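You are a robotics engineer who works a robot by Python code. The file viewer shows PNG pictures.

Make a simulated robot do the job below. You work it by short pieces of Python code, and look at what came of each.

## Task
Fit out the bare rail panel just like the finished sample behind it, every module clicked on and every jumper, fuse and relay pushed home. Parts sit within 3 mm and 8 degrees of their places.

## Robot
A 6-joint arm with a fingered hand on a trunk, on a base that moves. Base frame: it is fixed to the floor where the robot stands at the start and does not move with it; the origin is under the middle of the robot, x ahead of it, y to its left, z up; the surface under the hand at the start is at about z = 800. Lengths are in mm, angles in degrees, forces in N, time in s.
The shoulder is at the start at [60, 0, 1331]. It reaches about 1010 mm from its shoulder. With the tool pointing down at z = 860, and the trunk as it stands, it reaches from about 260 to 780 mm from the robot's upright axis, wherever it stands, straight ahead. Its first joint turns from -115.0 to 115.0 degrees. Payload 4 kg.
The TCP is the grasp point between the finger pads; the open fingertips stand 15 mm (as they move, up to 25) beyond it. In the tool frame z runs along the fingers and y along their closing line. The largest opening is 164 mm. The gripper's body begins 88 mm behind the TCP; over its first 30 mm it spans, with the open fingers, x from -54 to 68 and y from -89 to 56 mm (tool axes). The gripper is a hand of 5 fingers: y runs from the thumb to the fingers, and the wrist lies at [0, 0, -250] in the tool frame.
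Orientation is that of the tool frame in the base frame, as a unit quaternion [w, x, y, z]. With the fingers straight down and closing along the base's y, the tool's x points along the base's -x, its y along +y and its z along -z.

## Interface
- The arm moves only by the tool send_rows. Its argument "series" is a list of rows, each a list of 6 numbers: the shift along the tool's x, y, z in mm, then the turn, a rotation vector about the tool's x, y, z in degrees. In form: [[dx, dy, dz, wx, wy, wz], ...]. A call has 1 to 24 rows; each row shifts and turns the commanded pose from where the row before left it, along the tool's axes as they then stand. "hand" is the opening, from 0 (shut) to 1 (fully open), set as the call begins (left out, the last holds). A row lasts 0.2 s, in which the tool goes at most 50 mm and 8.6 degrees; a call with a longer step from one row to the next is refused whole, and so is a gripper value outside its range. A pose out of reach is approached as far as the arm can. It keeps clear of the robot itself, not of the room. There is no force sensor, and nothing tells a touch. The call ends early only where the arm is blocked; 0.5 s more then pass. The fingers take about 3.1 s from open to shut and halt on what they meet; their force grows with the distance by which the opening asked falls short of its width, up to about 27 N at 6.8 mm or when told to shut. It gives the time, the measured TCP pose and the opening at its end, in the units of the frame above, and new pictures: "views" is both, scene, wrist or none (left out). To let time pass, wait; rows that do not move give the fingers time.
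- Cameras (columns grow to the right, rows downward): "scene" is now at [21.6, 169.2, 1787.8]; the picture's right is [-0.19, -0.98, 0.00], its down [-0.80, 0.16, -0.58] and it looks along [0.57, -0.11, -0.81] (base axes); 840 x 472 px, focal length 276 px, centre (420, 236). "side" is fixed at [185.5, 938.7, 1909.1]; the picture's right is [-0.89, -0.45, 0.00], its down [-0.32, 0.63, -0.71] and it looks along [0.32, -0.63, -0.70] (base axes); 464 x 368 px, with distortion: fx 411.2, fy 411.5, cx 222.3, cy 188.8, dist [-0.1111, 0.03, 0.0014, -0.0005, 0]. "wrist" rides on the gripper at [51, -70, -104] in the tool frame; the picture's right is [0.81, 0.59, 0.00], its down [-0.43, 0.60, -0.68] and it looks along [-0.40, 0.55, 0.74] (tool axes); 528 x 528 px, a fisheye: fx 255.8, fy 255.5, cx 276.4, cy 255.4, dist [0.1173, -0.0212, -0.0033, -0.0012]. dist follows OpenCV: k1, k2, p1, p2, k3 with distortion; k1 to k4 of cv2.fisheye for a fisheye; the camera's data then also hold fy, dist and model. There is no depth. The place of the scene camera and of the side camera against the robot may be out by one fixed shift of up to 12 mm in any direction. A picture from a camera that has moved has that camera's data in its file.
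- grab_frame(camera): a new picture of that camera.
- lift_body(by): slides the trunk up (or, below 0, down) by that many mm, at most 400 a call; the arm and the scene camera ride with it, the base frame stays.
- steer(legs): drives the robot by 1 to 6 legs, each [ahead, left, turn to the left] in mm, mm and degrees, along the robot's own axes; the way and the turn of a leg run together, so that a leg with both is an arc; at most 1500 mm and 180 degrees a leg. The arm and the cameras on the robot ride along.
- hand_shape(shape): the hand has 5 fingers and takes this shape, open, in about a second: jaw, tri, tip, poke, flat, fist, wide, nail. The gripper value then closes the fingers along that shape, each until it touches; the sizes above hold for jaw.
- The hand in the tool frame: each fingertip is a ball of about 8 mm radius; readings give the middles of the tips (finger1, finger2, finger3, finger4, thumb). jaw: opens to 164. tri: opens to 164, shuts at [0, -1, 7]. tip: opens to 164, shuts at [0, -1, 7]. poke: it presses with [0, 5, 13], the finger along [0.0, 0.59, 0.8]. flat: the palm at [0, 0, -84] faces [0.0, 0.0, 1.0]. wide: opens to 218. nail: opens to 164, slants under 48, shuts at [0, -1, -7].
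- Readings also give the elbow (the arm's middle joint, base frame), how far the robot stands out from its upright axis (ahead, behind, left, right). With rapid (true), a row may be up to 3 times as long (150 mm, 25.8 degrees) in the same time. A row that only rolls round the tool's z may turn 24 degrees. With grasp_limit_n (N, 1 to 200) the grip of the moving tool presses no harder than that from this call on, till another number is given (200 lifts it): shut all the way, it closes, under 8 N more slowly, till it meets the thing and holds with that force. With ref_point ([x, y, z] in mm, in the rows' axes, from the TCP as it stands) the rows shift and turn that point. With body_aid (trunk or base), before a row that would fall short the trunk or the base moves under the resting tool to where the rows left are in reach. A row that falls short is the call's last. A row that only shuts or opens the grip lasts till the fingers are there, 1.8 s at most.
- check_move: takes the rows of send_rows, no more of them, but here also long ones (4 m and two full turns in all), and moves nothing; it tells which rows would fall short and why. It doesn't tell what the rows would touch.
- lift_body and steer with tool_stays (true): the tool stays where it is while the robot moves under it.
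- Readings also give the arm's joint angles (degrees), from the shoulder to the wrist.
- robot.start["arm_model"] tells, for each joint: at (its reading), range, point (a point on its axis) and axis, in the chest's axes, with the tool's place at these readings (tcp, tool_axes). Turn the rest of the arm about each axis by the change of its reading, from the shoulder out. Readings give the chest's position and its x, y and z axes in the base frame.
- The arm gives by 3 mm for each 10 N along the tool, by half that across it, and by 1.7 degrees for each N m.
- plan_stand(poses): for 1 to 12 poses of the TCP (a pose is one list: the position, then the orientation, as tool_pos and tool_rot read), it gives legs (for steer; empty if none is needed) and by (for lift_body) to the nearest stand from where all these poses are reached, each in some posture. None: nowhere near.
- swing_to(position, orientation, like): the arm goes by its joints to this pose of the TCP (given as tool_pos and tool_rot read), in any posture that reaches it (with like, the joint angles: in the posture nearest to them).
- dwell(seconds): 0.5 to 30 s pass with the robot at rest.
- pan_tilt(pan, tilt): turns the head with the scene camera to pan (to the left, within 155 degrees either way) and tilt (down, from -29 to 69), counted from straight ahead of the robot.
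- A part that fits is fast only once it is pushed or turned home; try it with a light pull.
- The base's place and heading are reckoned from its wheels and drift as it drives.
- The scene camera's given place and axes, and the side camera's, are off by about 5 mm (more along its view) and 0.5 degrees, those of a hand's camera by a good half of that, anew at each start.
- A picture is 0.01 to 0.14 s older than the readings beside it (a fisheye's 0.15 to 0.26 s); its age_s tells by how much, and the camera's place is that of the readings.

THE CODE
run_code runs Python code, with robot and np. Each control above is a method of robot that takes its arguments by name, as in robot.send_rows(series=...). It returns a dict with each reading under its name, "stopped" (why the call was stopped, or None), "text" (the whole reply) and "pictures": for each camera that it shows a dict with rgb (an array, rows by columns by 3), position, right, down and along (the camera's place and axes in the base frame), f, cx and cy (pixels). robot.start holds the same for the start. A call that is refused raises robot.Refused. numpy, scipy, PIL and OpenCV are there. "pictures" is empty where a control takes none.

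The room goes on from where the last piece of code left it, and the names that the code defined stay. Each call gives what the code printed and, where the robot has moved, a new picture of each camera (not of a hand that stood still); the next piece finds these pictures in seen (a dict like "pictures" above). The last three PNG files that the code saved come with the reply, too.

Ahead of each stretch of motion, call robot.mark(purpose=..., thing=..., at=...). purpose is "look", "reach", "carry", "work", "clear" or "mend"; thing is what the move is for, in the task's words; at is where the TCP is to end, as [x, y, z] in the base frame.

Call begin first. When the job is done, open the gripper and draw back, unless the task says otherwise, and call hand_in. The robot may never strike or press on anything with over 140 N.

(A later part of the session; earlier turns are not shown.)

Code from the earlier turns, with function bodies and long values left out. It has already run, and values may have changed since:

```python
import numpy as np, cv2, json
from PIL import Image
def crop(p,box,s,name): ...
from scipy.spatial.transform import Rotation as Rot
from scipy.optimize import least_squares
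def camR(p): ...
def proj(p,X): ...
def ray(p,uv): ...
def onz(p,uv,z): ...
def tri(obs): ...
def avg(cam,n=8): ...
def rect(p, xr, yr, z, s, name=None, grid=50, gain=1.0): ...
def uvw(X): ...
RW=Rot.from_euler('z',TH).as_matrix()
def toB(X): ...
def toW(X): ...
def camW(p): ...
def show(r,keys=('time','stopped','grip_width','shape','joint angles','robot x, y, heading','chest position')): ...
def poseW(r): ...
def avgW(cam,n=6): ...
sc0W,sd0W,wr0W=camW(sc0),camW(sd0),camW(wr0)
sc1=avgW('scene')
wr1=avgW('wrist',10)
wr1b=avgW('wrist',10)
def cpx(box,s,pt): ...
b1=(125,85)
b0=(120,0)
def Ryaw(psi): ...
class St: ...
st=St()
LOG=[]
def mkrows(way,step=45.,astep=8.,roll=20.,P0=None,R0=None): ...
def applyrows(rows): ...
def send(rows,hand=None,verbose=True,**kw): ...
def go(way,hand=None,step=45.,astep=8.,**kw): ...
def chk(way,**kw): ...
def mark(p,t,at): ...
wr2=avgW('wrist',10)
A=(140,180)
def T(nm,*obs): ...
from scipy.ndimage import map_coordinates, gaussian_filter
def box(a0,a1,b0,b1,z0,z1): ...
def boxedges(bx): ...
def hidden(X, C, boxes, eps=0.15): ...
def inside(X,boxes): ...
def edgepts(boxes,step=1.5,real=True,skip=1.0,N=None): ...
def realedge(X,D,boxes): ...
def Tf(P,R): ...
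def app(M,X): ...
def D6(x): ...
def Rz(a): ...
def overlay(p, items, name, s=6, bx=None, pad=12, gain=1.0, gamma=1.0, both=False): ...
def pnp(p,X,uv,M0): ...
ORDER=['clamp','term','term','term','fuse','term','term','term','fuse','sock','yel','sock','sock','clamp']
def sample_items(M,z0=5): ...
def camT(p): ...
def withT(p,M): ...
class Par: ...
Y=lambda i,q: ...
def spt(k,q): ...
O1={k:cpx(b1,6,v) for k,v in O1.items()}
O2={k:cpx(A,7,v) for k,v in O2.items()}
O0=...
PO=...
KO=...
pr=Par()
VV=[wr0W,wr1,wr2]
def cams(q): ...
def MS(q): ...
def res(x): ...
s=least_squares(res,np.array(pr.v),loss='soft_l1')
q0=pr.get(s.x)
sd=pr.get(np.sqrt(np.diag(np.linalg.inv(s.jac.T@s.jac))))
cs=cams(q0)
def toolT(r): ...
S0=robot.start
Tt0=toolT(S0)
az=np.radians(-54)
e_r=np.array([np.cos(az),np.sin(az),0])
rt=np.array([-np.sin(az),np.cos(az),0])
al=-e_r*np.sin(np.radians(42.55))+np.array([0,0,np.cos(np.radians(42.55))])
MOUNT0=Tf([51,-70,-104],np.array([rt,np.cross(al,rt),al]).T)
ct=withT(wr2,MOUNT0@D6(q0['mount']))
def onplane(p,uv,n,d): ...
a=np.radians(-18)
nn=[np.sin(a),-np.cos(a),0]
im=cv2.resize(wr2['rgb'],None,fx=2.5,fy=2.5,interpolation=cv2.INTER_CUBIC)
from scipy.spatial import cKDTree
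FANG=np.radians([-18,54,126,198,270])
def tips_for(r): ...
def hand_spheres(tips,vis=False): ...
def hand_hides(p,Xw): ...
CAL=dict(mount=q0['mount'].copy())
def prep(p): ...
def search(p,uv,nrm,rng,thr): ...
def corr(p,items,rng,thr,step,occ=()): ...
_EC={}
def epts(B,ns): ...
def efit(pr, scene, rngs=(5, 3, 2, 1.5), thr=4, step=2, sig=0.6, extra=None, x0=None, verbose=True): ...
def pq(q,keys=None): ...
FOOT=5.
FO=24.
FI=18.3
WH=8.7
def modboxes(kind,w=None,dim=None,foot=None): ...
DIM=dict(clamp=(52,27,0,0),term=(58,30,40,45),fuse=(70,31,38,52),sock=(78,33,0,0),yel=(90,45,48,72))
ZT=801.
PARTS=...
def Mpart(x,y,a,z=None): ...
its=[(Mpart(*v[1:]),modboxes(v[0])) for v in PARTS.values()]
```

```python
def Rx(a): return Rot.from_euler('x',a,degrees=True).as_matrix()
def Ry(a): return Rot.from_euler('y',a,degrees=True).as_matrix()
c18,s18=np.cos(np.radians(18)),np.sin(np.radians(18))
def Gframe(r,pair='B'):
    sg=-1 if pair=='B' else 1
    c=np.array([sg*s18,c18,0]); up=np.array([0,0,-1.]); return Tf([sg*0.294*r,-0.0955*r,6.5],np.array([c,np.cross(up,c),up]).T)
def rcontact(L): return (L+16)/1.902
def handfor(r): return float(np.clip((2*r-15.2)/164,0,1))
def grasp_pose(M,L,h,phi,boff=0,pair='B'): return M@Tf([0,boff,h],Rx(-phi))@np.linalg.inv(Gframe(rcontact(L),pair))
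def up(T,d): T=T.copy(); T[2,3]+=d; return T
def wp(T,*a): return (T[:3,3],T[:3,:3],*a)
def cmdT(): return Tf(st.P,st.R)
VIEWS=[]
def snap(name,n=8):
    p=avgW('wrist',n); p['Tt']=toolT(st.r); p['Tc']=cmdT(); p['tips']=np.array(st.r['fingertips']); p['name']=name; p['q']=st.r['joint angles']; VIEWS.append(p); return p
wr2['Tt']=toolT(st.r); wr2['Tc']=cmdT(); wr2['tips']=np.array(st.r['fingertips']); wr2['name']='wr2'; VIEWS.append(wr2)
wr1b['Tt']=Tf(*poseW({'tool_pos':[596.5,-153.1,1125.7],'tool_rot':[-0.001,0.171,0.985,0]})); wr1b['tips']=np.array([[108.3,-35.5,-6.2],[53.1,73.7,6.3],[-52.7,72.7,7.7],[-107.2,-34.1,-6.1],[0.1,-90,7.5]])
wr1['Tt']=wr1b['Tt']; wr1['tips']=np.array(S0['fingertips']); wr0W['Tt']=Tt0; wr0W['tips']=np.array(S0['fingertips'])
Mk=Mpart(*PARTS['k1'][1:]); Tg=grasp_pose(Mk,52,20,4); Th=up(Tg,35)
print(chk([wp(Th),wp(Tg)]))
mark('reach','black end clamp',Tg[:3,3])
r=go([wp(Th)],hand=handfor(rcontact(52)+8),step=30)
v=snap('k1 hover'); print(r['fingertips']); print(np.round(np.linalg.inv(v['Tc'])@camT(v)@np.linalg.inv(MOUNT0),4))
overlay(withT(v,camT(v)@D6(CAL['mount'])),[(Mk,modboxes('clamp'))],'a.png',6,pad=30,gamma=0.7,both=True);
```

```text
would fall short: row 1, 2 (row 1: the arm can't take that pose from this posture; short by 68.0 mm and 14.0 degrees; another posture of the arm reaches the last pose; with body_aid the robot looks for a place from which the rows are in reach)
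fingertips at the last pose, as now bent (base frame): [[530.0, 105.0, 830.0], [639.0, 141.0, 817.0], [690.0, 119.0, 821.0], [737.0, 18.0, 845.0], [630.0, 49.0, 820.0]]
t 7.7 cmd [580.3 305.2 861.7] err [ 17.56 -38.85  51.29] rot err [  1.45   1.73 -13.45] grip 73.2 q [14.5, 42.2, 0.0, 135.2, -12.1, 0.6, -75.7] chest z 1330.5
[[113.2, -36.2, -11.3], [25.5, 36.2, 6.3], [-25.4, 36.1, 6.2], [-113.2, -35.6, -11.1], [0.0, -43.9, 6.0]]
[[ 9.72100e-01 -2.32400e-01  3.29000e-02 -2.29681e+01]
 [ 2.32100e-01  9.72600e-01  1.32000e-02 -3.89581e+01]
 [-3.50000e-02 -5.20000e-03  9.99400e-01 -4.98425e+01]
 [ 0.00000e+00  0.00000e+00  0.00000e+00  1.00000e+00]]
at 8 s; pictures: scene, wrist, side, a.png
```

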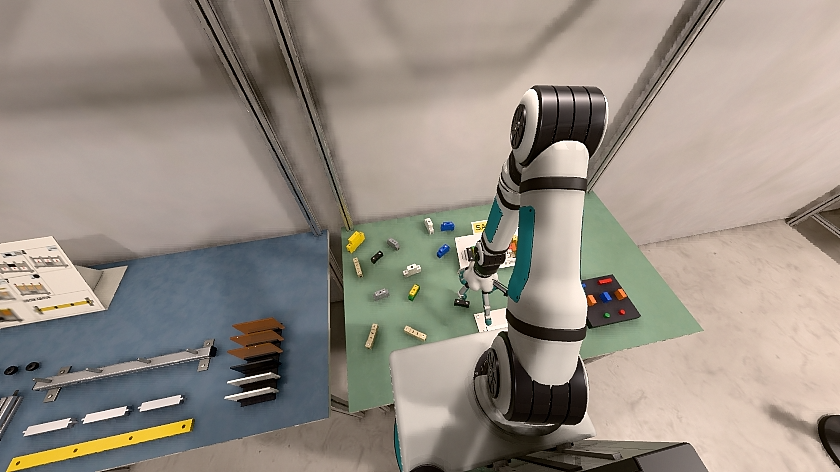

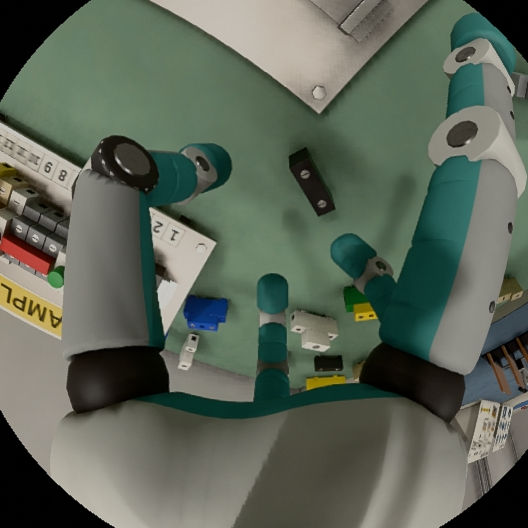

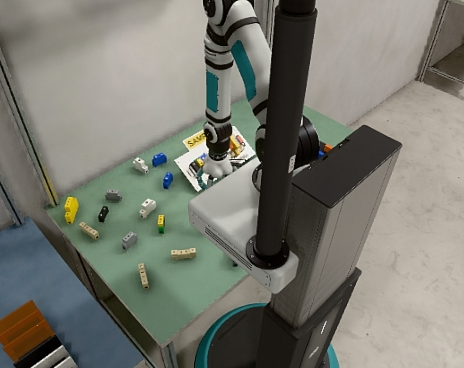

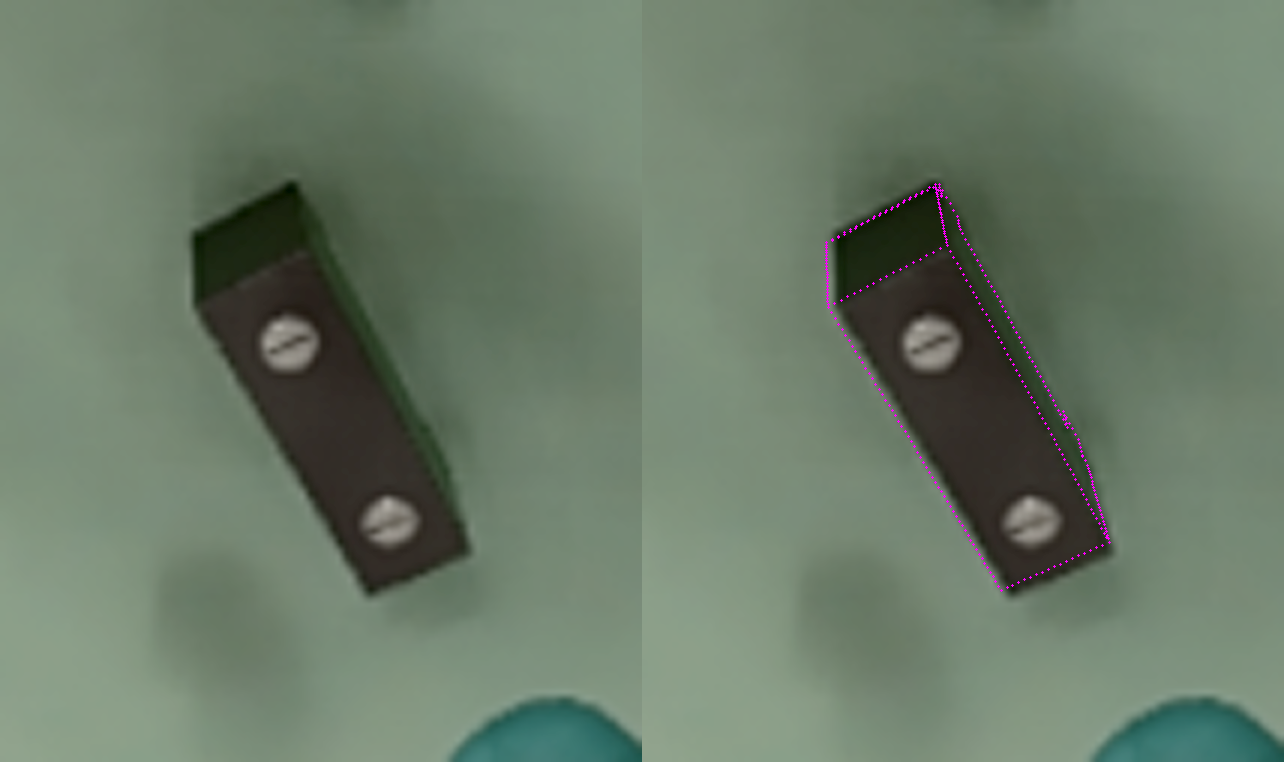

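```python
print(st.r['text'])
AM=robot.start['arm_model']; AT=np.array(AM['at']); APT=np.array(AM['point']); AAX=np.array(AM['axis']); QR=np.array(AM['range'])
TCP0=Tf(AM['tcp'],Rot.from_matrix(np.array(AM['tool_axes']).T).as_matrix()); JI=[0,1,3,4,5,6]
def fk(q,all=False):
    M=np.eye(4); pts=[]
    for j in JI:
        a=AAX[j]/np.linalg.norm(AAX[j]); R=Rot.from_rotvec(a*np.radians(q[j]-AT[j])).as_matrix(); pts.append(app(M,APT[j])); M=M@Tf(APT[j]-R@APT[j],R)
    return (M@TCP0,np.array(pts)) if all else M@TCP0
def chestT(r): return Tf(toW(r['chest position']),RW.T@Rot.from_matrix(np.array(r['chest axes']).T).as_matrix())
def d6(A_,B_):
    D=np.linalg.inv(A_)@B_; return np.r_[D[:3,3],np.degrees(Rot.from_matrix(D[:3,:3]).as_rotvec())]
for l in LOG: print('fk vs reading',np.round(d6(chestT(l[4])@fk(l[4]['joint angles']),toolT(l[4])),2))
def ik(T,CH,qp,flip=None):
    # analytic; nearest wrist solution to qp
    Tc=np.linalg.inv(CH)@T; w=app(Tc,[0,0,-250.])-APT[1]; L1=np.linalg.norm(APT[3]-APT[1]); L2=np.linalg.norm(APT[5]-APT[3])
    q1=-np.degrees(np.arctan2(w[1],w[0])); rr=np.hypot(w[0],w[1]); d=np.linalg.norm(w); c=(d*d-L1*L1-L2*L2)/(2*L1*L2)
    if abs(c)>1: return None
    e=np.arccos(c); a=np.arctan2(rr,w[2])-np.arctan2(L2*np.sin(e),L1+L2*np.cos(e))
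    a0=np.arctan2(np.hypot(*(APT[3]-APT[1])[:2]),(APT[3]-APT[1])[2]); f0=np.arctan2(np.hypot(*(APT[5]-APT[3])[:2]),(APT[5]-APT[3])[2])
    q2=AT[1]+np.degrees(a-a0); q4=AT[3]+np.degrees(e-(f0-a0))
    R0=fk([q1,q2,0,q4,0,0,0])[:3,:3]; D=R0.T@Tc[:3,:3]
    Ra=fk([0,0,0,0,0,0,0])[:3,:3]; ax6=Rot.from_matrix(Ra.T@fk([0,0,0,0,0,10,0])[:3,:3]).as_rotvec(); ax6/=np.linalg.norm(ax6); an=np.arctan2(ax6[1],ax6[0])-np.pi/2
    Z=Rz(np.degrees(an)); eu=Rot.from_matrix(Z.T@D@Z).as_euler('ZYZ',degrees=True); wr=lambda x:(x+180)%360-180
    sols=[np.array([q1,q2,0,q4,wr(eu[0]),eu[1],wr(eu[2])]),np.array([q1,q2,0,q4,wr(eu[0]+180),-eu[1],wr(eu[2]+180)])]
    if flip is not None: return sols[flip]
    return min(sols,key=lambda s:abs(wr(s[4]-qp[4])))
CH=chestT(st.r); print(np.round(CH,3)); print(np.round(ik(toolT(st.r),CH,st.r['joint angles'],0),1),st.r['joint angles'])
GR=dict(clamp=(52,20,12),term=(40,39,15),fuse=(38,45,15),sock=(78,26,12),yel=(48,63,15))
for d in (0,100,140):
    C2=up(CH,-d); print('trunk -',d)
    for i in (1,2,5,8,10,11,14):
        k=ORDER[i-1]; T=grasp_pose(Tf([472,109+(7.5-i)*18,810],Rz(180)),*GR[k]); print('  slot',i,np.round(ik(T,C2,None,0)),np.round(ik(up(T,70),C2,None,0)))
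    if d==100:
        for n,(k,x,y,a) in PARTS.items():
            o=[ik(grasp_pose(Mpart(x,y,a+f),*GR[k]),C2,None,0) for f in(0,180)]; print('  ',n,[None if s is None else np.round(s).astype(int).tolist() for s in o])
```

```text
time: 7.7
tool_pos: [652.5, 51.5, 913.0]
tool_rot: [0.015, 0.313, 0.95, -0.006]
grip_width: 73.2
shape: tip
fingertips: [[113.2, -36.2, -11.3], [25.5, 36.2, 6.3], [-25.4, 36.1, 6.2], [-113.2, -35.6, -11.1], [0.0, -43.9, 6.0]]
joint angles: [14.5, 42.2, 0.0, 135.2, -12.1, 0.6, -75.7]
elbow: [597.6, 88.3, 1565.6]
out of reach, approached as far as the arm can: row 4 (row 4: the arm can't take that pose from this posture; short by 16.0 mm and 3.0 degrees)
joints allow a turn about the tool's z of: [280.0, -240.0]
trunk travel left (down, up): [-859.0, 131.0]
robot x, y, heading: [318.4, 260.5, -19.7]
stands out: [493.0, 338.0, 308.0, 318.0]
chest position: [324.1, 258.3, 1330.5]
chest axes: [[0.9415, -0.3371, -0.0013], [0.3371, 0.9415, -0.0004], [0.0014, 0.0, 1.0]]
head pan, tilt: [-11.2, 54.5]
fk vs reading [-1.29  0.22 -0.45 -0.03 -0.04 -0.12]
fk vs reading [ 0.78 -0.57  0.86  0.03  0.15  0.06]
[[ 1.00000e+00  3.00000e-03  1.00000e-03  2.19288e+02]
 [-3.00000e-03  1.00000e+00  0.00000e+00  3.51671e+02]
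 [-1.00000e-03 -0.00000e+00  1.00000e+00  1.33050e+03]
 [ 0.00000e+00  0.00000e+00  0.00000e+00  1.00000e+00]]
[ 14.6  42.4   0.  135.1 -13.    0.7 -74.8] [14.5, 42.2, 0.0, 135.2, -12.1, 0.6, -75.7]
trunk - 0
  slot 1 [ 44.  59.   0. 134. 115.  10.   1.] [ 44.  45.   0. 141.  75.   9.  43.]
  slot 2 [ 48.  55.   0. 133.  73.  10.  40.] [ 48.  41.   0. 140.  45.  14.  68.]
  slot 5 [ 54.  54.   0. 128.  40.  14.  67.] [ 54.  41.   0. 134.  27.  19.  80.]
  slot 8 [ 59.  56.   0. 120.  25.  18.  78.] [ 59.  44.   0. 126.  19.  24.  84.]
  slot 10 [ 61.  59.   0. 115.  19.  18.  82.] [ 61.  47.   0. 121.  15.  23.  86.]
  slot 11 [ 63.  54.   0. 114.  16.  26.  84.] [ 63.  43.   0. 119.  13.  32.  87.]
  slot 14 [ 65.  62.   0. 104.  12.  25.  86.] [ 65.  52.   0. 110.  10.  30.  87.]
trunk - 100
  slot 1 [ 44.  38.   0. 144.  55.  11.  63.] [ 44.  22.   0. 149.  27.  19.  91.]
  slot 2 [ 48.  35.   0. 142.  36.  17.  78.] [ 48.  20.   0. 146.  22.  27.  92.]
  slot 5 [ 54.  36.   0. 136.  23.  22.  85.] [ 54.  22.   0. 139.  17.  32.  92.]
  slot 8 [ 59.  39.   0. 128.  17.  27.  86.] [ 59.  27.   0. 131.  13.  35.  91.]
  slot 10 [ 61.  42.   0. 123.  13.  26.  88.] [ 61.  31.   0. 127.  10.  33.  91.]
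  slot 11 [ 63.  38.   0. 121.  12.  35.  88.] [ 63.  28.   0. 123.  10.  43.  91.]
  slot 14 [ 65.  47.   0. 112.   9.  32.  88.] [ 65.  37.   0. 115.   8.  39.  90.]
   k1 [[6, 40, 0, 146, -170, 18, 77], [11, 43, 0, 127, 6, 22, 77]]
   k2 [[-23, 71, 0, 60, -2, 60, 64], [-21, 55, 0, 94, 8, 19, -127]]
   pe [[-21, 46, 0, 111, -12, 36, 55], [-9, 39, 0, 134, 114, 10, 100]]
   b1 [[-1, 58, 0, 85, -12, 50, 43], [10, 48, 0, 109, 40, 17, 166]]
   b2 [[7, 57, 0, 87, 0, 21, -107], [7, 85, 0, 30, 0, 80, 73]]
   w1 [[-12, 54, 0, 93, 0, 48, 72], [-12, 42, 0, 122, -2, 1, -106]]
   w2 [[-6, 70, 0, 58, -18, 55, 1], [7, 69, 0, 60, 19, 53, 146]]
   g1 [[-27, 52, 0, 98, 6, 44, 84], [-34, 41, 0, 125, -93, 6, 8]]
   g2 [[-21, 61, 0, 78, -23, 41, -8], [-8, 66, 0, 68, 18, 53, 130]]
   g3 [[-24, 37, 0, 156, -74, 5, 127], [20, 51, 0, 168, 162, 48, 22]]
   s1 [[-50, 46, 0, 115, -6, 30, 64], [-44, 40, 0, 137, 155, 9, 78]]
   s2 [[-44, 39, 0, 146, -121, 14, 93], [-18, 40, 0, 138, 47, 13, 79]]
   s3 [[-36, 65, 0, 71, -15, 49, 15], [-24, 60, 0, 82, 20, 37, 157]]
   y [None, [-23, 63, 0, 69, 11, 34, -142]]
trunk - 140
  slot 1 [ 44.  29.   0. 147.  36.  15.  82.] [ 44.  13.   0. 150.  20.  26.  99.]
  slot 2 [ 48.  27.   0. 145.  27.  22.  87.] [ 48.  12.   0. 147.  18.  34.  97.]
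  slot 5 [ 54.  28.   0. 138.  19.  27.  89.] [ 54.  15.   0. 140.  14.  38.  95.]
  slot 8 [ 59.  32.   0. 130.  15.  31.  89.] [ 59.  21.   0. 132.  12.  41.  93.]
  slot 10 [ 61.  36.   0. 125.  12.  30.  90.] [ 61.  25.   0. 128.   9.  38.  93.]
  slot 11 [ 63.  32.   0. 123.  11.  39.  90.] [ 63.  22.   0. 124.   9.  48.  92.]
  slot 14 [ 65.  41.   0. 114.   9.  36.  89.] [ 65.  32.   0. 116.   7.  43.  91.]
at 8 s; pictures: none, as the robot has not moved
```

```python
import re
def truecmd(n=12):
    # commanded pose, from the fingertip forecast of check_move (moves nothing)
    rs=np.random.RandomState(0); tips=np.array(st.r['fingertips']); Xs=[];Ys=[]
    for i in range(n):
        d=rs.uniform(-1,1,3); t=robot.check_move(series=[[*map(float,d),0,0,0]])['text']
        Y_=np.array(json.loads(t[t.index('[['):t.rindex(']]')+2])); Xs.append(tips+d); Ys.append(Y_@RW)
    X=np.vstack(Xs);Y_=np.vstack(Ys); R,_=Rot.align_vectors(Y_-Y_.mean(0),X-X.mean(0)); R=R.as_matrix()
    return Tf(Y_.mean(0)-R@X.mean(0),R)
print('cmd vs reading',np.round(d6(truecmd(),toolT(st.r)),2),'vs cam',np.round(d6(truecmd(),camT(v)@np.linalg.inv(MOUNT0)),2))
v['Tc']=None
mark('reach','black end clamp',poseW(st.r)[0])
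r=robot.lift_body(by=-90,tool_stays=True); st.r=r; print(r['text'])
T_=truecmd(); st.P,st.R=T_[:3,3].copy(),T_[:3,:3].copy(); CH=chestT(r)
v=snap('k1 hover2'); print('cmd vs reading',np.round(d6(T_,toolT(st.r)),2),'vs cam',np.round(d6(T_,camT(v)@np.linalg.inv(MOUNT0)),2),'vs fk',np.round(d6(T_,CH@fk(r['joint angles'])),2))
```

```text
cmd vs reading [-0.34  0.41  0.82  0.28  0.15 -0.1 ] vs cam [-0.1   0.19  0.01  0.19  0.01 -0.14]
time: 9.8
tool_pos: [652.5, 51.3, 914.0]
tool_rot: [0.017, 0.313, 0.949, -0.007]
grip_width: 73.2
shape: tip
fingertips: [[113.2, -36.2, -11.3], [25.5, 36.2, 6.3], [-25.4, 36.1, 6.2], [-113.2, -35.6, -11.1], [0.0, -43.9, 6.0]]
joint angles: [14.4, 24.7, 0.0, 140.6, -1.3, 12.6, -86.4]
elbow: [526.0, 138.7, 1545.7]
trunk travel left (down, up): [-769.0, 221.0]
robot x, y, heading: [318.4, 260.5, -19.7]
stands out: [493.0, 338.0, 308.0, 318.0]
chest position: [322.2, 257.5, 1242.8]
chest axes: [[0.9415, -0.3371, -0.001], [0.3371, 0.9415, -0.0005], [0.0011, 0.0001, 1.0]]
head pan, tilt: [-11.2, 54.5]
cmd vs reading [-0.49  0.26 -0.18  0.32 -0.11 -0.07] vs cam [-0.19  0.16 -1.72  0.41  0.01 -0.06] vs fk [-0.69 -0.78 -2.5   0.4  -0.12 -0.13]
at 10 s; pictures: scene, wrist, side
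```

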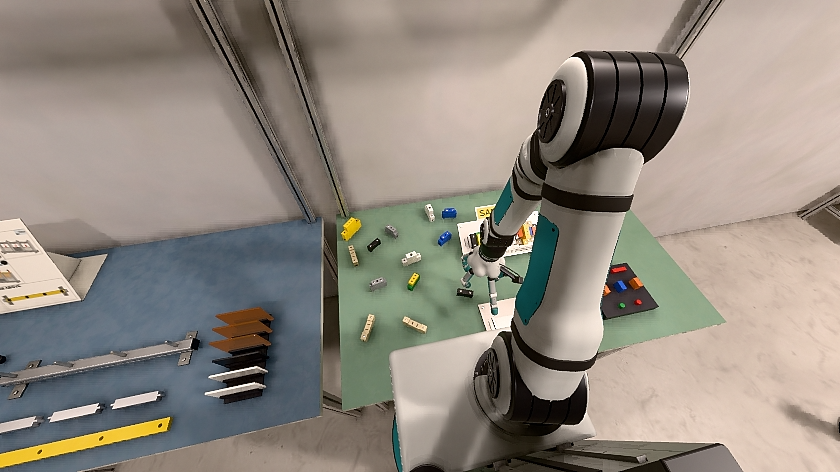

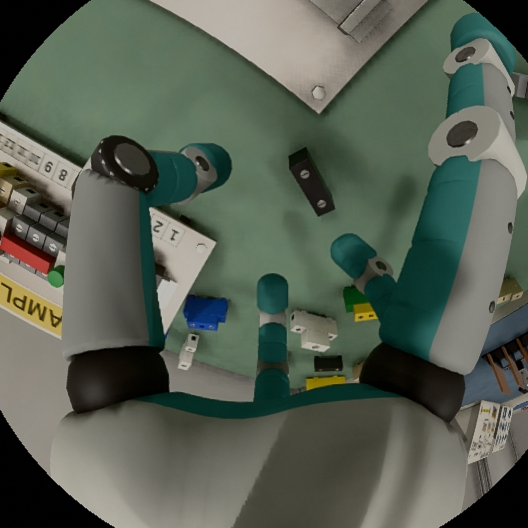

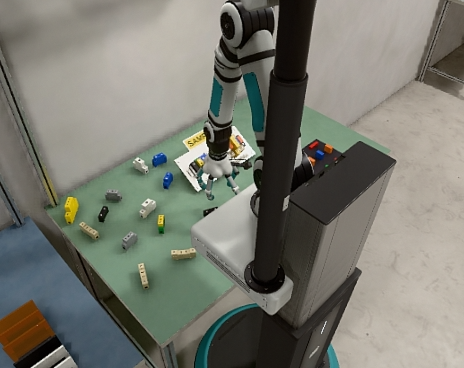

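```python
def truecmd(n=16):
    rs=np.random.RandomState(0); Ds=[];Ys=[]
    for i in range(n):
        row=np.r_[rs.uniform(-700,700,3),np.degrees(Rot.random(random_state=rs).as_rotvec())]; t=robot.check_move(series=[[float(a) for a in row]])['text']
        Ys.append(np.array(json.loads(t[t.index('[['):t.rindex(']]')+2]))@RW); Ds.append(D6(row))
    T0=toolT(st.r); tips=np.array(st.r['fingertips'])
    f=lambda x:np.concatenate([(app(T0@D6(x[:6])@D,tips+x[6:].reshape(5,3))-Y_).ravel() for D,Y_ in zip(Ds,Ys)])
    s=least_squares(f,np.zeros(21)); st.tipfit=tips+s.x[6:].reshape(5,3); st.tcres=np.std(s.fun); return T0@D6(s.x[:6])
def sync():
    T_=truecmd(); st.P,st.R=T_[:3,3].copy(),T_[:3,:3].copy(); return T_
import time; t0=time.time(); T_=sync(); print(time.time()-t0,st.tcres,np.round(st.tipfit,1))
print('cmd vs reading',np.round(d6(T_,toolT(st.r)),2),'vs cam',np.round(d6(T_,camT(v)@np.linalg.inv(MOUNT0)),2)); v['Tc']=T_
def split(R):
    z=R[:,2]; ax=np.cross([0,0,-1.],z); s=np.linalg.norm(ax); tv=ax/max(s,1e-9)*np.arctan2(s,-z[2]); R0=Rot.from_rotvec(-tv).as_matrix()@R
    return tv,np.degrees(np.arctan2(R0[1,1],R0[0,1]))
def join(tv,psi): return Rot.from_rotvec(tv).as_matrix()@Ryaw(psi)
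def curve(pts,rad=30):
    pts=[np.asarray(p,float) for p in pts]; pts=[p for i,p in enumerate(pts) if i==0 or np.linalg.norm(p-pts[i-1])>0.5] if np.linalg.norm(pts[-1]-pts[0])>0.5 or len(pts)>2 else pts
    out=[pts[0]]
    for i in range(1,len(pts)-1):
        a,b,c=pts[i-1],pts[i],pts[i+1]; la,lc=np.linalg.norm(b-a),np.linalg.norm(c-b)
        p=b+(a-b)/la*min(rad,la*0.5); q=b+(c-b)/lc*min(rad,lc*0.5)
        for t in np.linspace(0,1,12): out.append((1-t)**2*p+2*t*(1-t)*b+t*t*q)
    out.append(pts[-1]); out=np.array(out); s=np.r_[0,np.cumsum(np.linalg.norm(np.diff(out,axis=0),axis=1))]+np.arange(len(out))*1e-9
    ss=np.linspace(0,s[-1],600); return np.stack([np.interp(ss,s,out[:,k]) for k in range(3)],1),ss
def plan(Tend,via=(),s0=0,s1=0,step=42.,astep=8.2,rad=30,slow0=None,slow1=None,T0=None,q0_=None,tvmid=None):
    T0=cmdT() if T0 is None else T0; qn=np.array(st.r['joint angles']) if q0_ is None else q0_
    X,ss=curve([T0[:3,3],*via,Tend[:3,3]],rad); X[-1]=Tend[:3,3]; L=ss[-1]
    tv0,p0=split(T0[:3,:3]); tv1,p1=split(Tend[:3,:3]); qe=ik(Tend,CH,None,0)
    dp=(p1-p0+180)%360-180
    if qe is not None:
        want=-((qe[0]+qe[4]+qe[6])-(qn[0]+qn[4]+qn[6])); dp+=360*np.round((want-dp)/360)
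    f=np.clip((ss-s0)/max(L-s0-s1,1e-6),0,1) if L>1 else np.linspace(0,1,600); f[-1]=1
    TV=tv0[None]+f[:,None]*(tv1-tv0)[None]
    if tvmid is not None: TV=TV+np.sin(np.pi*f)[:,None]*np.radians(tvmid)[None]
    PS=p0+f*dp; sp=np.full(600,step)
    if slow0: sp=np.minimum(sp,slow0+ss*0.7)
    if slow1: sp=np.minimum(sp,slow1+(L-ss)*0.7)
    cost=np.r_[0,np.cumsum(np.maximum(np.diff(ss)/sp[1:],np.hypot(np.diff(PS),np.degrees(np.linalg.norm(np.diff(TV,axis=0),axis=1)))/astep))]+np.arange(600)*1e-9
    n=max(1,int(np.ceil(cost[-1]-1e-3))); Ts=[]
    for c in np.linspace(0,cost[-1],n+1)[1:]:
        I=lambda a:np.interp(c,cost,a); Ts.append(Tf([I(X[:,k]) for k in range(3)],join(np.array([I(TV[:,k]) for k in range(3)]),I(PS))))
    return Ts
def torows(Ts,T0=None):
    T=cmdT() if T0 is None else T0; rows=[]
    for U in Ts: rows.append([float(round(a,4)) for a in d6(T,U)]); T=U
    return rows
WORLD={}
def boxdist(X,M,B):
    Xl=app(np.linalg.inv(M),X); return np.min([np.linalg.norm(np.maximum(np.maximum(b[0]-Xl,Xl-b[1]),0),axis=1) for b in B],0)
def clearance(Ts,tips,skip=(),held=None,T0=None):
    S_,Rr,F=hand_spheres(tips); names=['f1','f2','f3','f4','th','palm','cam','held']
    if held is not None:
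        Xh=app(held[0],edgepts(held[1],5,skip=0)[0]); S_=np.vstack([S_,Xh]); Rr=np.r_[Rr,np.zeros(len(Xh))]; F=np.r_[F,np.full(len(Xh),7)]
    TT=[]; Tp=T0
    for T in Ts:
        if Tp is not None:
            d=d6(Tp,T); TT+=[Tp@D6(d*a) for a in(1/3,2/3)]
        TT.append(T); Tp=T
    X=np.vstack([app(T,S_) for T in TT]); R_=np.tile(Rr,len(TT)); Fi=np.tile(F,len(TT)); out=[]
    W_=dict(WORLD); W_['platform']=(CH,[box(-100,168,-203,203,-225,-112)])
    for k,(M,B) in W_.items():
        if k in skip: continue
        d=boxdist(X,M,B)-R_; j=d.argmin(); out.append((round(float(d[j]),1),k,names[Fi[j]],'%d/%d'%(j//len(S_)+1,len(TT))))
    return sorted(out)[:4]
def jcheck(Ts):
    qp=np.array(st.r['joint angles']); Q=[qp]
    for T in Ts:
        q=ik(T,CH,qp)
        if q is None: return 'UNREACHABLE'
        Q.append(q); qp=q
    Q=np.array(Q); mg=np.minimum(Q-QR[:,0],QR[:,1]-Q)[1:,JI].min(0)
    return 'jmargin %s maxstep %s min|q6| %.0f end %s'%(np.round(mg).astype(int).tolist(),np.round(np.abs(np.diff(Q,axis=0)).max(0)[JI]).astype(int).tolist(),np.abs(Q[:,5]).min(),np.round(Q[-1][JI]).astype(int).tolist())
def send(rows,hand=None,verbose=True,**kw):
    while rows:
        ch,rows=rows[:24],rows[24:]; a=dict(series=ch,**kw)
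        if hand is not None: a['hand']=float(hand)
        r=robot.send_rows(**a); applyrows(ch); st.r=r
        if r['stopped'] or 'out of reach' in r['text']: print('STOPPED',r['text']); sync(); raise RuntimeError('short')
    P,R=poseW(r); LOG.append((st.P.copy(),st.R.copy(),P,R,r))
    if verbose: print('t %.1f'%r['time'],'cmd',np.round(st.P,1),'err',np.round(P-st.P,1),'rot',np.round(np.degrees(Rot.from_matrix(R@st.R.T).as_rotvec()),2),'grip',r['grip_width'],'chest z',r['chest position'][2])
    return r
def run(Ts,hand=None,tips=None,skip=(),held=None,minclear=3,dry=False,**kw):
    rows=torows(Ts); tips=st.r['fingertips'] if tips is None else tips
    cl=clearance(Ts,tips,skip,held,cmdT()); jc=jcheck(Ts); print(len(rows),'rows;',jc,'\n  clear',cl)
    k=max(1,int(np.ceil(len(rows)/24))); t=robot.check_move(series=rows if k==1 else torows(Ts[::-1][::k][::-1]))['text']
    if not t.startswith('every row'): print(t)
    if dry: return
    if not t.startswith('every row') or cl[0][0]<minclear or jc=='UNREACHABLE': raise RuntimeError('check failed, not moved')
    return send(rows,hand,**kw)
MP=Tf([471.4,108.9,808],Rz(0.4))
WORLD['table']=(np.eye(4),[box(330,1050,-515,723,770,ZT)]); WORLD['wall']=(np.eye(4),[box(1046,1100,-600,1500,0,2500),box(1015,1060,665,710,800,2500)])
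WORLD['panel']=(MP,[box(-75,75,-160,160,-7,0),box(-17.5,17.5,-145,145,0,8),box(-20,20,127,137,0,18),box(-20,20,-137,-127,0,18)])
WORLD['sample']=(MS(q0),[box(-75,75,-160,160,-6,0),box(-45,45,-128,128,0,50),box(-25,25,-110,100,0,66),box(-25,25,-73,-53,0,76),box(75,120,-90,90,-4,0)])
WORLD['tray']=(np.eye(4),[box(415,605,-325,-122,800,826),box(490,535,-300,-145,800,860)])
for n,(k,x,y,a) in PARTS.items(): WORLD[n]=(Mpart(x,y,a),modboxes(k))
Mk=Mpart(591,301,248.5); Tg=grasp_pose(Mk,52,20,8); Th=up(Tg,35)
Ts=plan(Th,via=[Th[:3,3]+[0,0,35]],s1=12); run(Ts,dry=True)
```

```text
10.83615493774414 0.2760204519892033 [[ 113.1  -36.1  -11. ]
 [  26.    35.9    6. ]
 [ -25.8   36.     5.8]
 [-113.   -36.1  -11. ]
 [  -0.   -43.9    6. ]]
cmd vs reading [-0.6   0.06 -0.32  0.1  -0.12  0.04] vs cam [-0.29 -0.05 -1.86  0.2   0.    0.04]
21 rows; jmargin [98, 44, 7, 159, 61, 93] maxstep [0, 3, 1, 1, 1, 8] min|q6| 13 end [10, 38, 131, 5, 19, 78] 
  clear [(24.8, 'k1', 'f3', '63/63'), (25.6, 'sample', 'f4', '1/63'), (40.7, 'table', 'f2', '63/63'), (48.1, 'panel', 'f3', '63/63')]
at 10 s; pictures: scene, wrist, side
```

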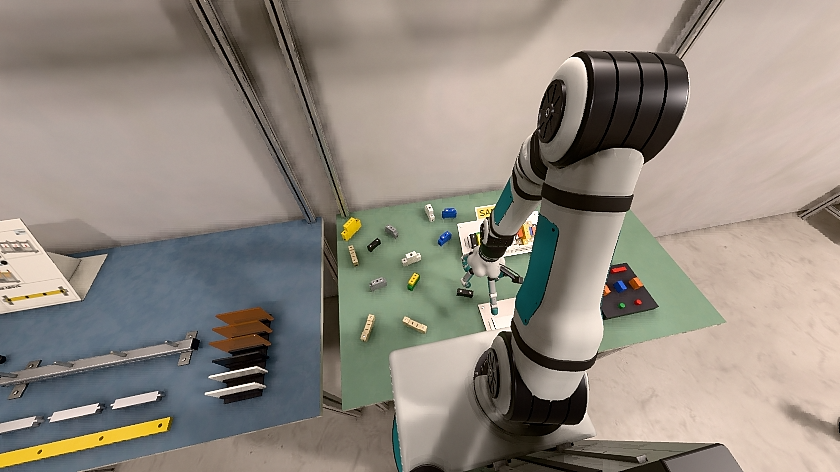

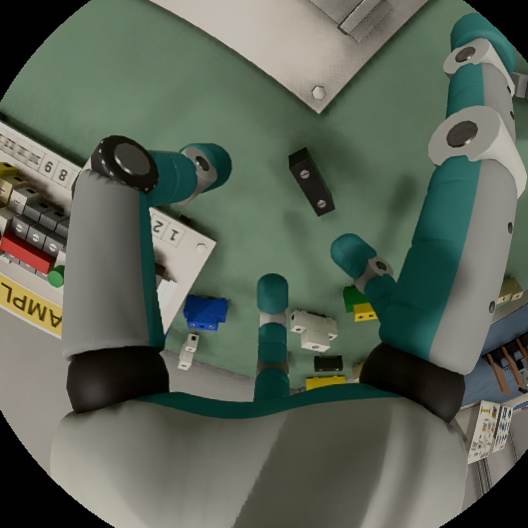

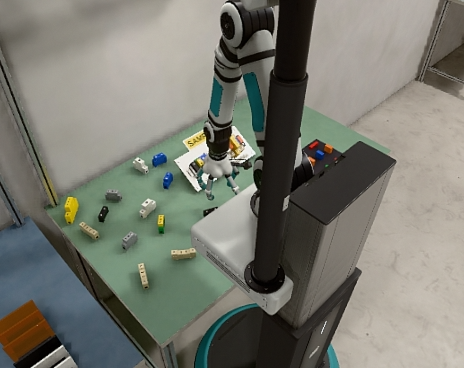

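```python
Tg=grasp_pose(Mk,52,20,10); Th=up(Tg,30)
mark('reach','black end clamp',Tg[:3,3])
r=run(plan(Th,via=[Th[:3,3]+[0,0,35]],s1=12))
v=snap('k1 hover3')
def dv(v): print('vs cmd: reading',np.round(d6(v['Tc'],v['Tt']),2),'cam',np.round(d6(v['Tc'],camT(v)@np.linalg.inv(MOUNT0)),2))
dv(v)
overlay(withT(v,camT(v)@D6(CAL['mount'])),[(Mk,modboxes('clamp'))],'a.png',5,pad=25,gamma=0.7,both=True);
```

```text
21 rows; jmargin [98, 44, 7, 159, 59, 93] maxstep [0, 3, 1, 1, 1, 8] min|q6| 13 end [11, 40, 129, 5, 21, 78] 
  clear [(20.6, 'k1', 'f3', '63/63'), (25.5, 'sample', 'f4', '1/63'), (34.1, 'table', 'f2', '63/63'), (43.9, 'panel', 'f3', '63/63')]
t 14.4 cmd [602.2 296.6 855.5] err [-0.6 -0.4 -0.4] rot [ 0.08  0.26 -0.16] grip 73.2 chest z 1242.2
vs cmd: reading [-0.55  0.47  0.45  0.09 -0.26  0.16] cam [ 1.21 -0.65 -1.46  0.06 -0.3   0.08]
at 14 s; pictures: scene, wrist, side, a.png
```

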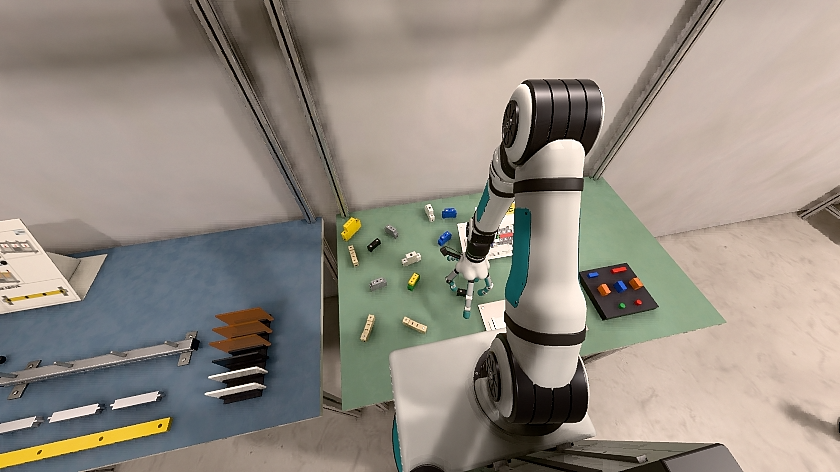

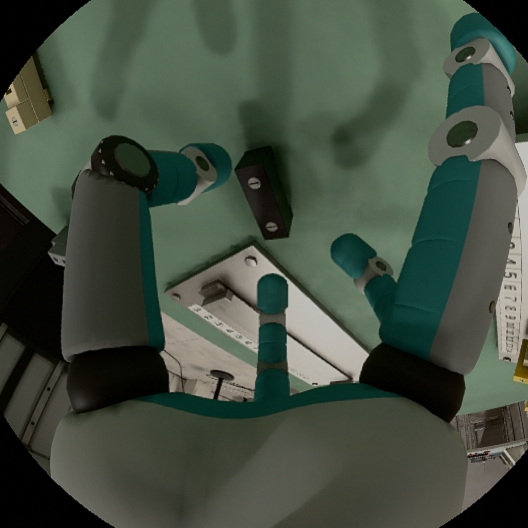

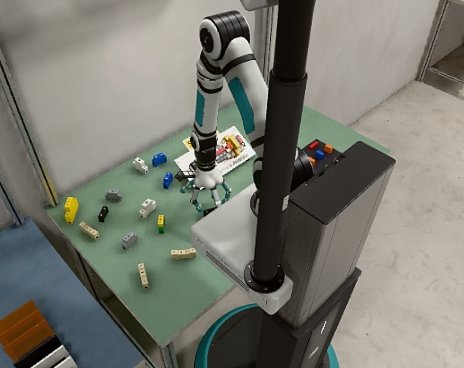

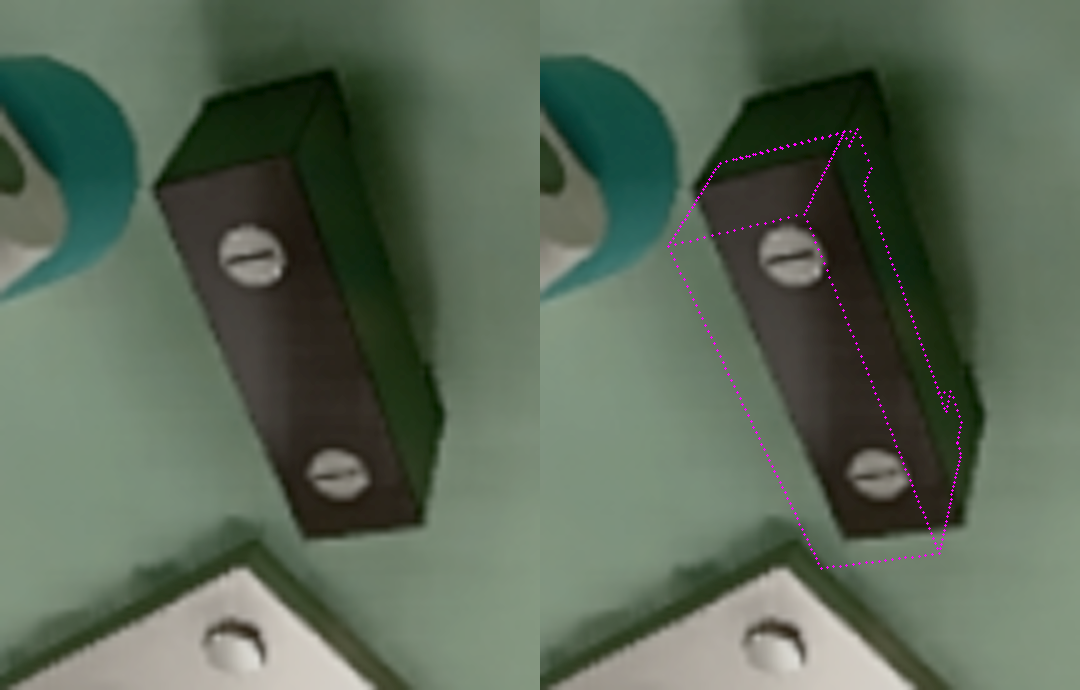

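```python
def fused(v):
    T=v['Tt']; ds=[np.zeros(6),d6(T,camT(v)@np.linalg.inv(MOUNT0))]; wp_=[1,1]; wr_=[1,1]
    if v.get('Tc') is not None and not v.get('contact'): ds.append(d6(T,v['Tc'])); wp_.append(1.5); wr_.append(0.3)
    ds=np.array(ds); return T@D6(np.r_[np.average(ds[:,:3],0,wp_),np.average(ds[:,3:],0,wr_)])
def vcam(v,mount=None,dv=None):
    if 'Tf' not in v: v['Tf']=fused(v); prep(v)
    T=v['Tf'] if dv is None else v['Tf']@D6(dv)
    return withT(v,T@MOUNT0@D6(CAL['mount'] if mount is None else mount))
def blob(p,uv,rad):
    # centroid of a bright screw head near uv
    g=p['rgb'].astype(float).mean(2); uv=np.array(uv,float); yy,xx=np.mgrid[:g.shape[0],:g.shape[1]]
    for i in range(4):
        m=np.hypot(xx-uv[0],yy-uv[1])<rad; lo=np.percentile(g[m],20); hi=np.percentile(g[m],92); w=np.clip((g-lo)/(hi-lo),0.15,0.55)-0.15; w=w*m
        uv=np.array([(w*xx).sum(),(w*yy).sum()])/w.sum()
    return uv
V_=[wr1b,wr2,VIEWS[1],VIEWS[3]]; print([x.get('name') for x in V_])
wr2['Tc']=None
KP=[(blob(wr1b,(358,211),4),blob(wr1b,(359,224),4)),(blob(wr2,(351,137),6),blob(wr2,(369,158),6)),(blob(V_[2],(305,174),8),blob(V_[2],(322,203),8)),(blob(V_[3],(271,227),9),blob(V_[3],(254,183),9))]
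print(np.round(KP,1))
pr=Par(); pr.add('mount',np.zeros(6),[2.5]*3+[.35]*3)
for i in range(4): pr.add('v%d'%i,np.zeros(6),[.5]*3+[.08]*3)
pr.add('K',[591,301,828,68.5],[30,30,30,20]); pr.add('s',16,0.3); pr.add('C',[545,267,808],20)
CP=[cpx((335,165),14,(508,333)),cpx((0,0),2.5,(873,226)),(320,112),(254.5,245.5)]
def res(x):
    q=pr.get(x); R_=[]
    for i,v_ in enumerate(V_):
        c=vcam(v_,q['mount'],q['v%d'%i]); R_.append((proj(c,app(Tf(q['K'][:3],Rz(q['K'][3])),np.array([[-q['s'],0,0],[q['s'],0,0]])))-np.array(KP[i])).ravel()/0.2)
        R_.append((proj(c,q['C'])-CP[i])/0.7)
    return np.concatenate(R_+[(x-np.array(pr.v))/np.array(pr.sig)])
s=least_squares(res,np.array(pr.v)); q1=pr.get(s.x); q1['_sd']=pr.get(np.sqrt(np.diag(np.linalg.inv(s.jac.T@s.jac)))); pq(q1); print(np.round(s.fun[:24],1))
CAL['mount']=q1['mount']; print('cam in tool',(MOUNT0@D6(CAL['mount']))[:3,3])
crop(V_[3],(150,230,390,400),6,'a.png'); crop(V_[2],(230,0,430,130),6,'b.png')
```

```text
[None, 'wr2', 'k1 hover', 'k1 hover3']
[[[358.  210.9]
  [358.6 224.1]]

 [[350.8 137.2]
  [369.4 157.8]]

 [[304.6 173.9]
  [321.6 203.4]]

 [[271.3 226.3]
  [253.7 182.9]]]
   mount [ 2.4   2.68  3.32 -0.09  0.16  0.02] +- [0.74 1.88 1.87 0.18 0.16 0.28]
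   v0 [ 0.13 -0.15  0.1   0.03  0.01 -0.02] +- [0.47 0.48 0.49 0.08 0.08 0.08]
   v1 [ 0.05  0.62 -0.28 -0.05  0.01  0.01] +- [0.41 0.41 0.48 0.08 0.08 0.08]
   v2 [-0.07 -0.34  0.07  0.   -0.01 -0.  ] +- [0.44 0.44 0.46 0.08 0.08 0.08]
   v3 [-0.13  0.06  0.14  0.02 -0.01  0.01] +- [0.49 0.49 0.48 0.08 0.08 0.08]
   K [593.96 302.29 827.34  68.03] +- [0.53 0.45 2.79 0.34]
   s 16.06 +- 0.15
   C [547.13 269.39 806.31] +- [0.85 0.64 2.91]
[-0.1 -0.6  0.3  0.5 -0.7 -0.7  0.7  0.6  0.  -0.1 -1.2 -0.3  0.1 -1.2
  0.1  0.9 -1.   0.7  0.5 -0.7  0.   0.7 -2.4 -0.1]
cam in tool [  50.46537244  -65.17556347 -103.37041851]
at 14 s; pictures: a.png, b.png
```

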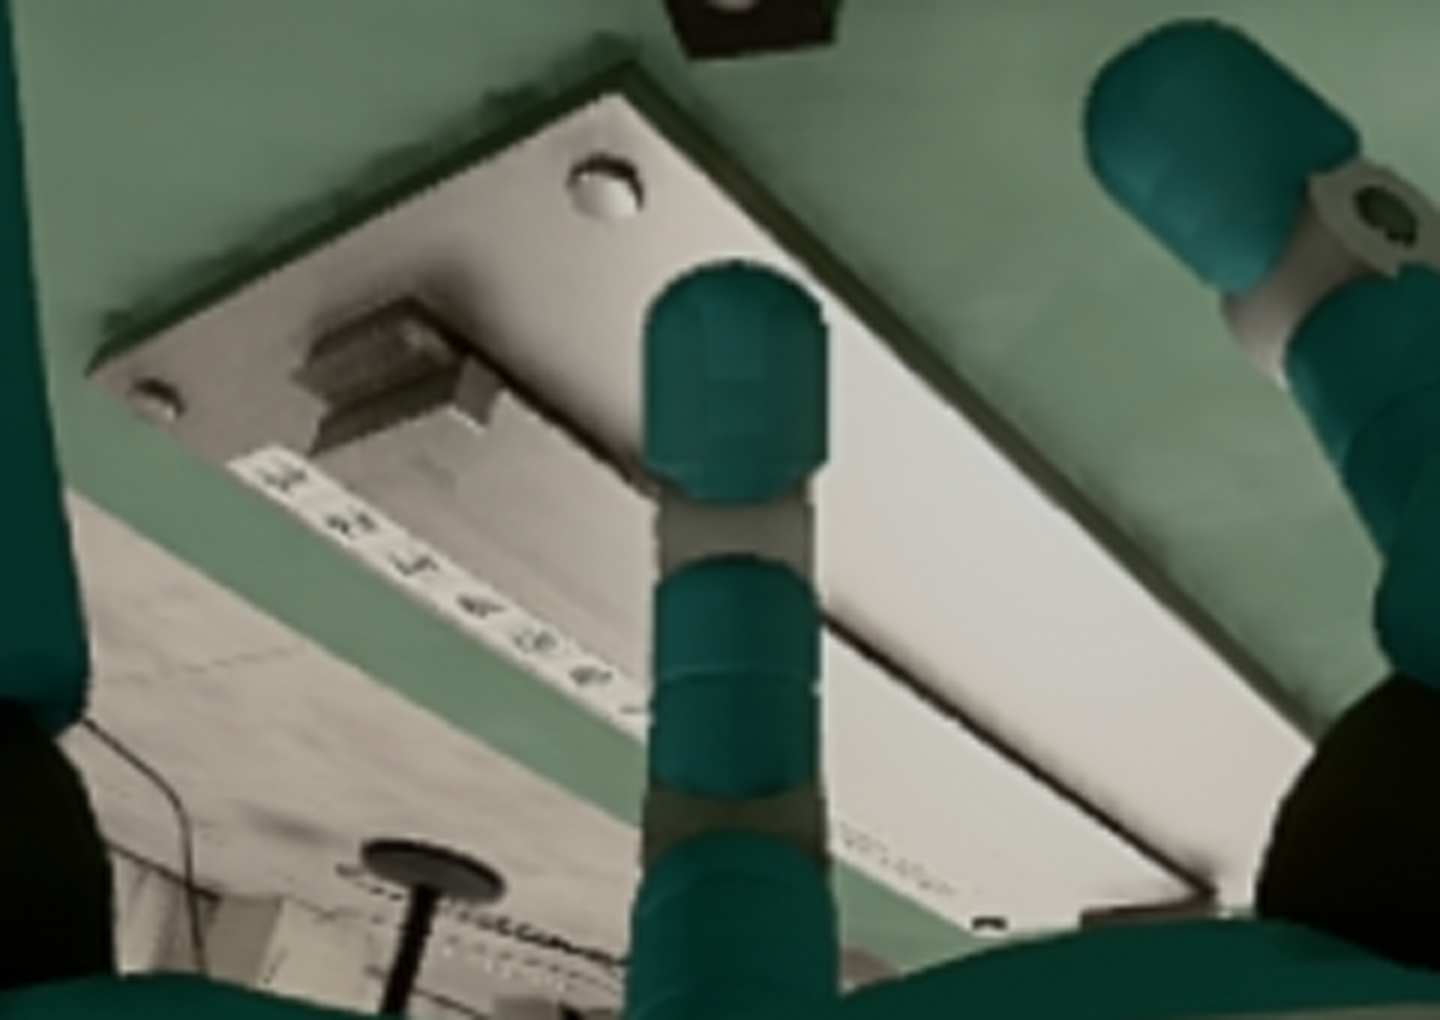

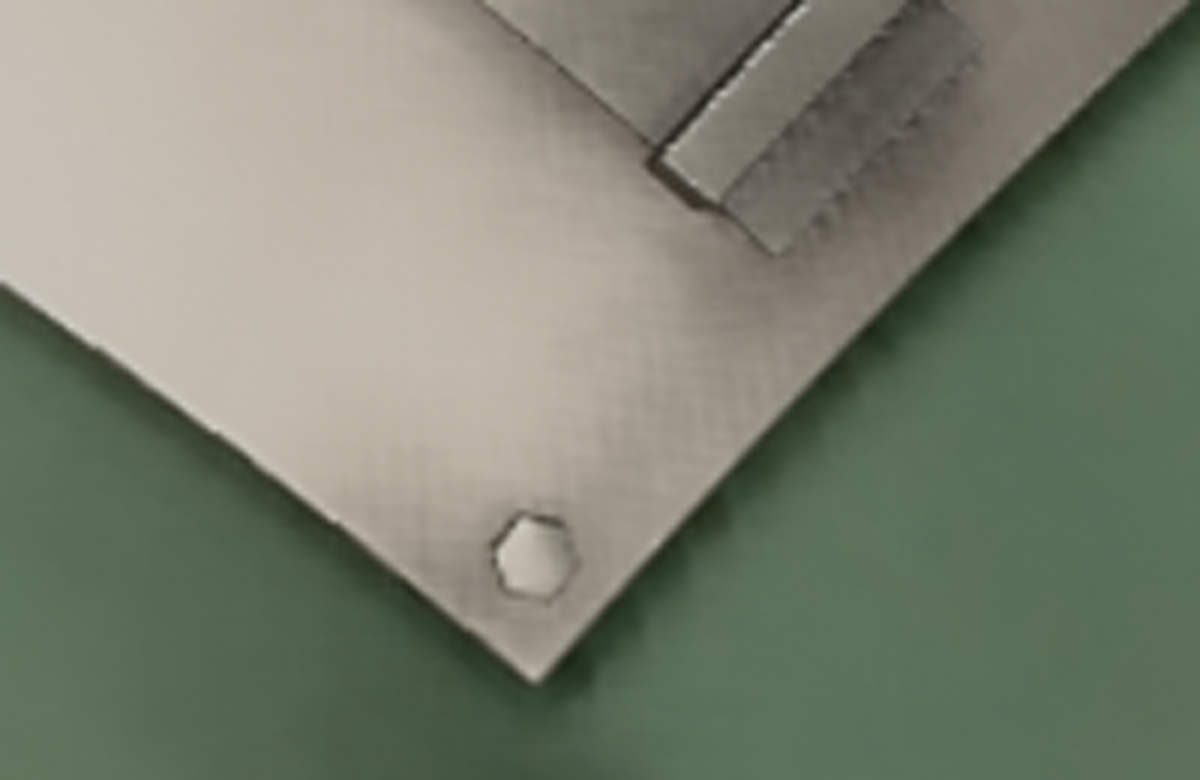

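```python
PD=dict(px=74.,py=160.,pt=6.,rw=17.5,rh=7.5,rl=146.,s0=128.,s1=135.,sw=19.,sh=15.,lx0=-71.,lx1=-51.,ly=126.)
def panelboxes(d=None):
    d=PD if d is None else d
    return [box(-d['px'],d['px'],-d['py'],d['py'],-d['pt'],0),box(-d['rw'],d['rw'],-d['rl'],d['rl'],0,d['rh']),box(-d['sw'],d['sw'],d['s0'],d['s1'],d['rh'],d['sh']),box(-d['sw'],d['sw'],-d['s1'],-d['s0'],d['rh'],d['sh'])]
def labelbox(d=None):
    d=PD if d is None else d
    return [box(d['lx0'],d['lx1'],-d['ly'],d['ly'],-0.3,0.2)]
MP=Tf([547.1-74+0.5,269.4-160,806.3],Rz(0.2))
its=[(MP,panelboxes()),(MP,labelbox())]
overlay(vcam(V_[3],dv=q1['v3']),its,'a.png',6,bx=(150,230,390,400)); overlay(vcam(V_[2],dv=q1['v2']),its,'b.png',6,bx=(230,0,430,130)); overlay(vcam(V_[0],dv=q1['v0']),its,'c.png',6,bx=(255,0,440,200));
```

```text
at 14 s; pictures: a.png, b.png, c.png
```

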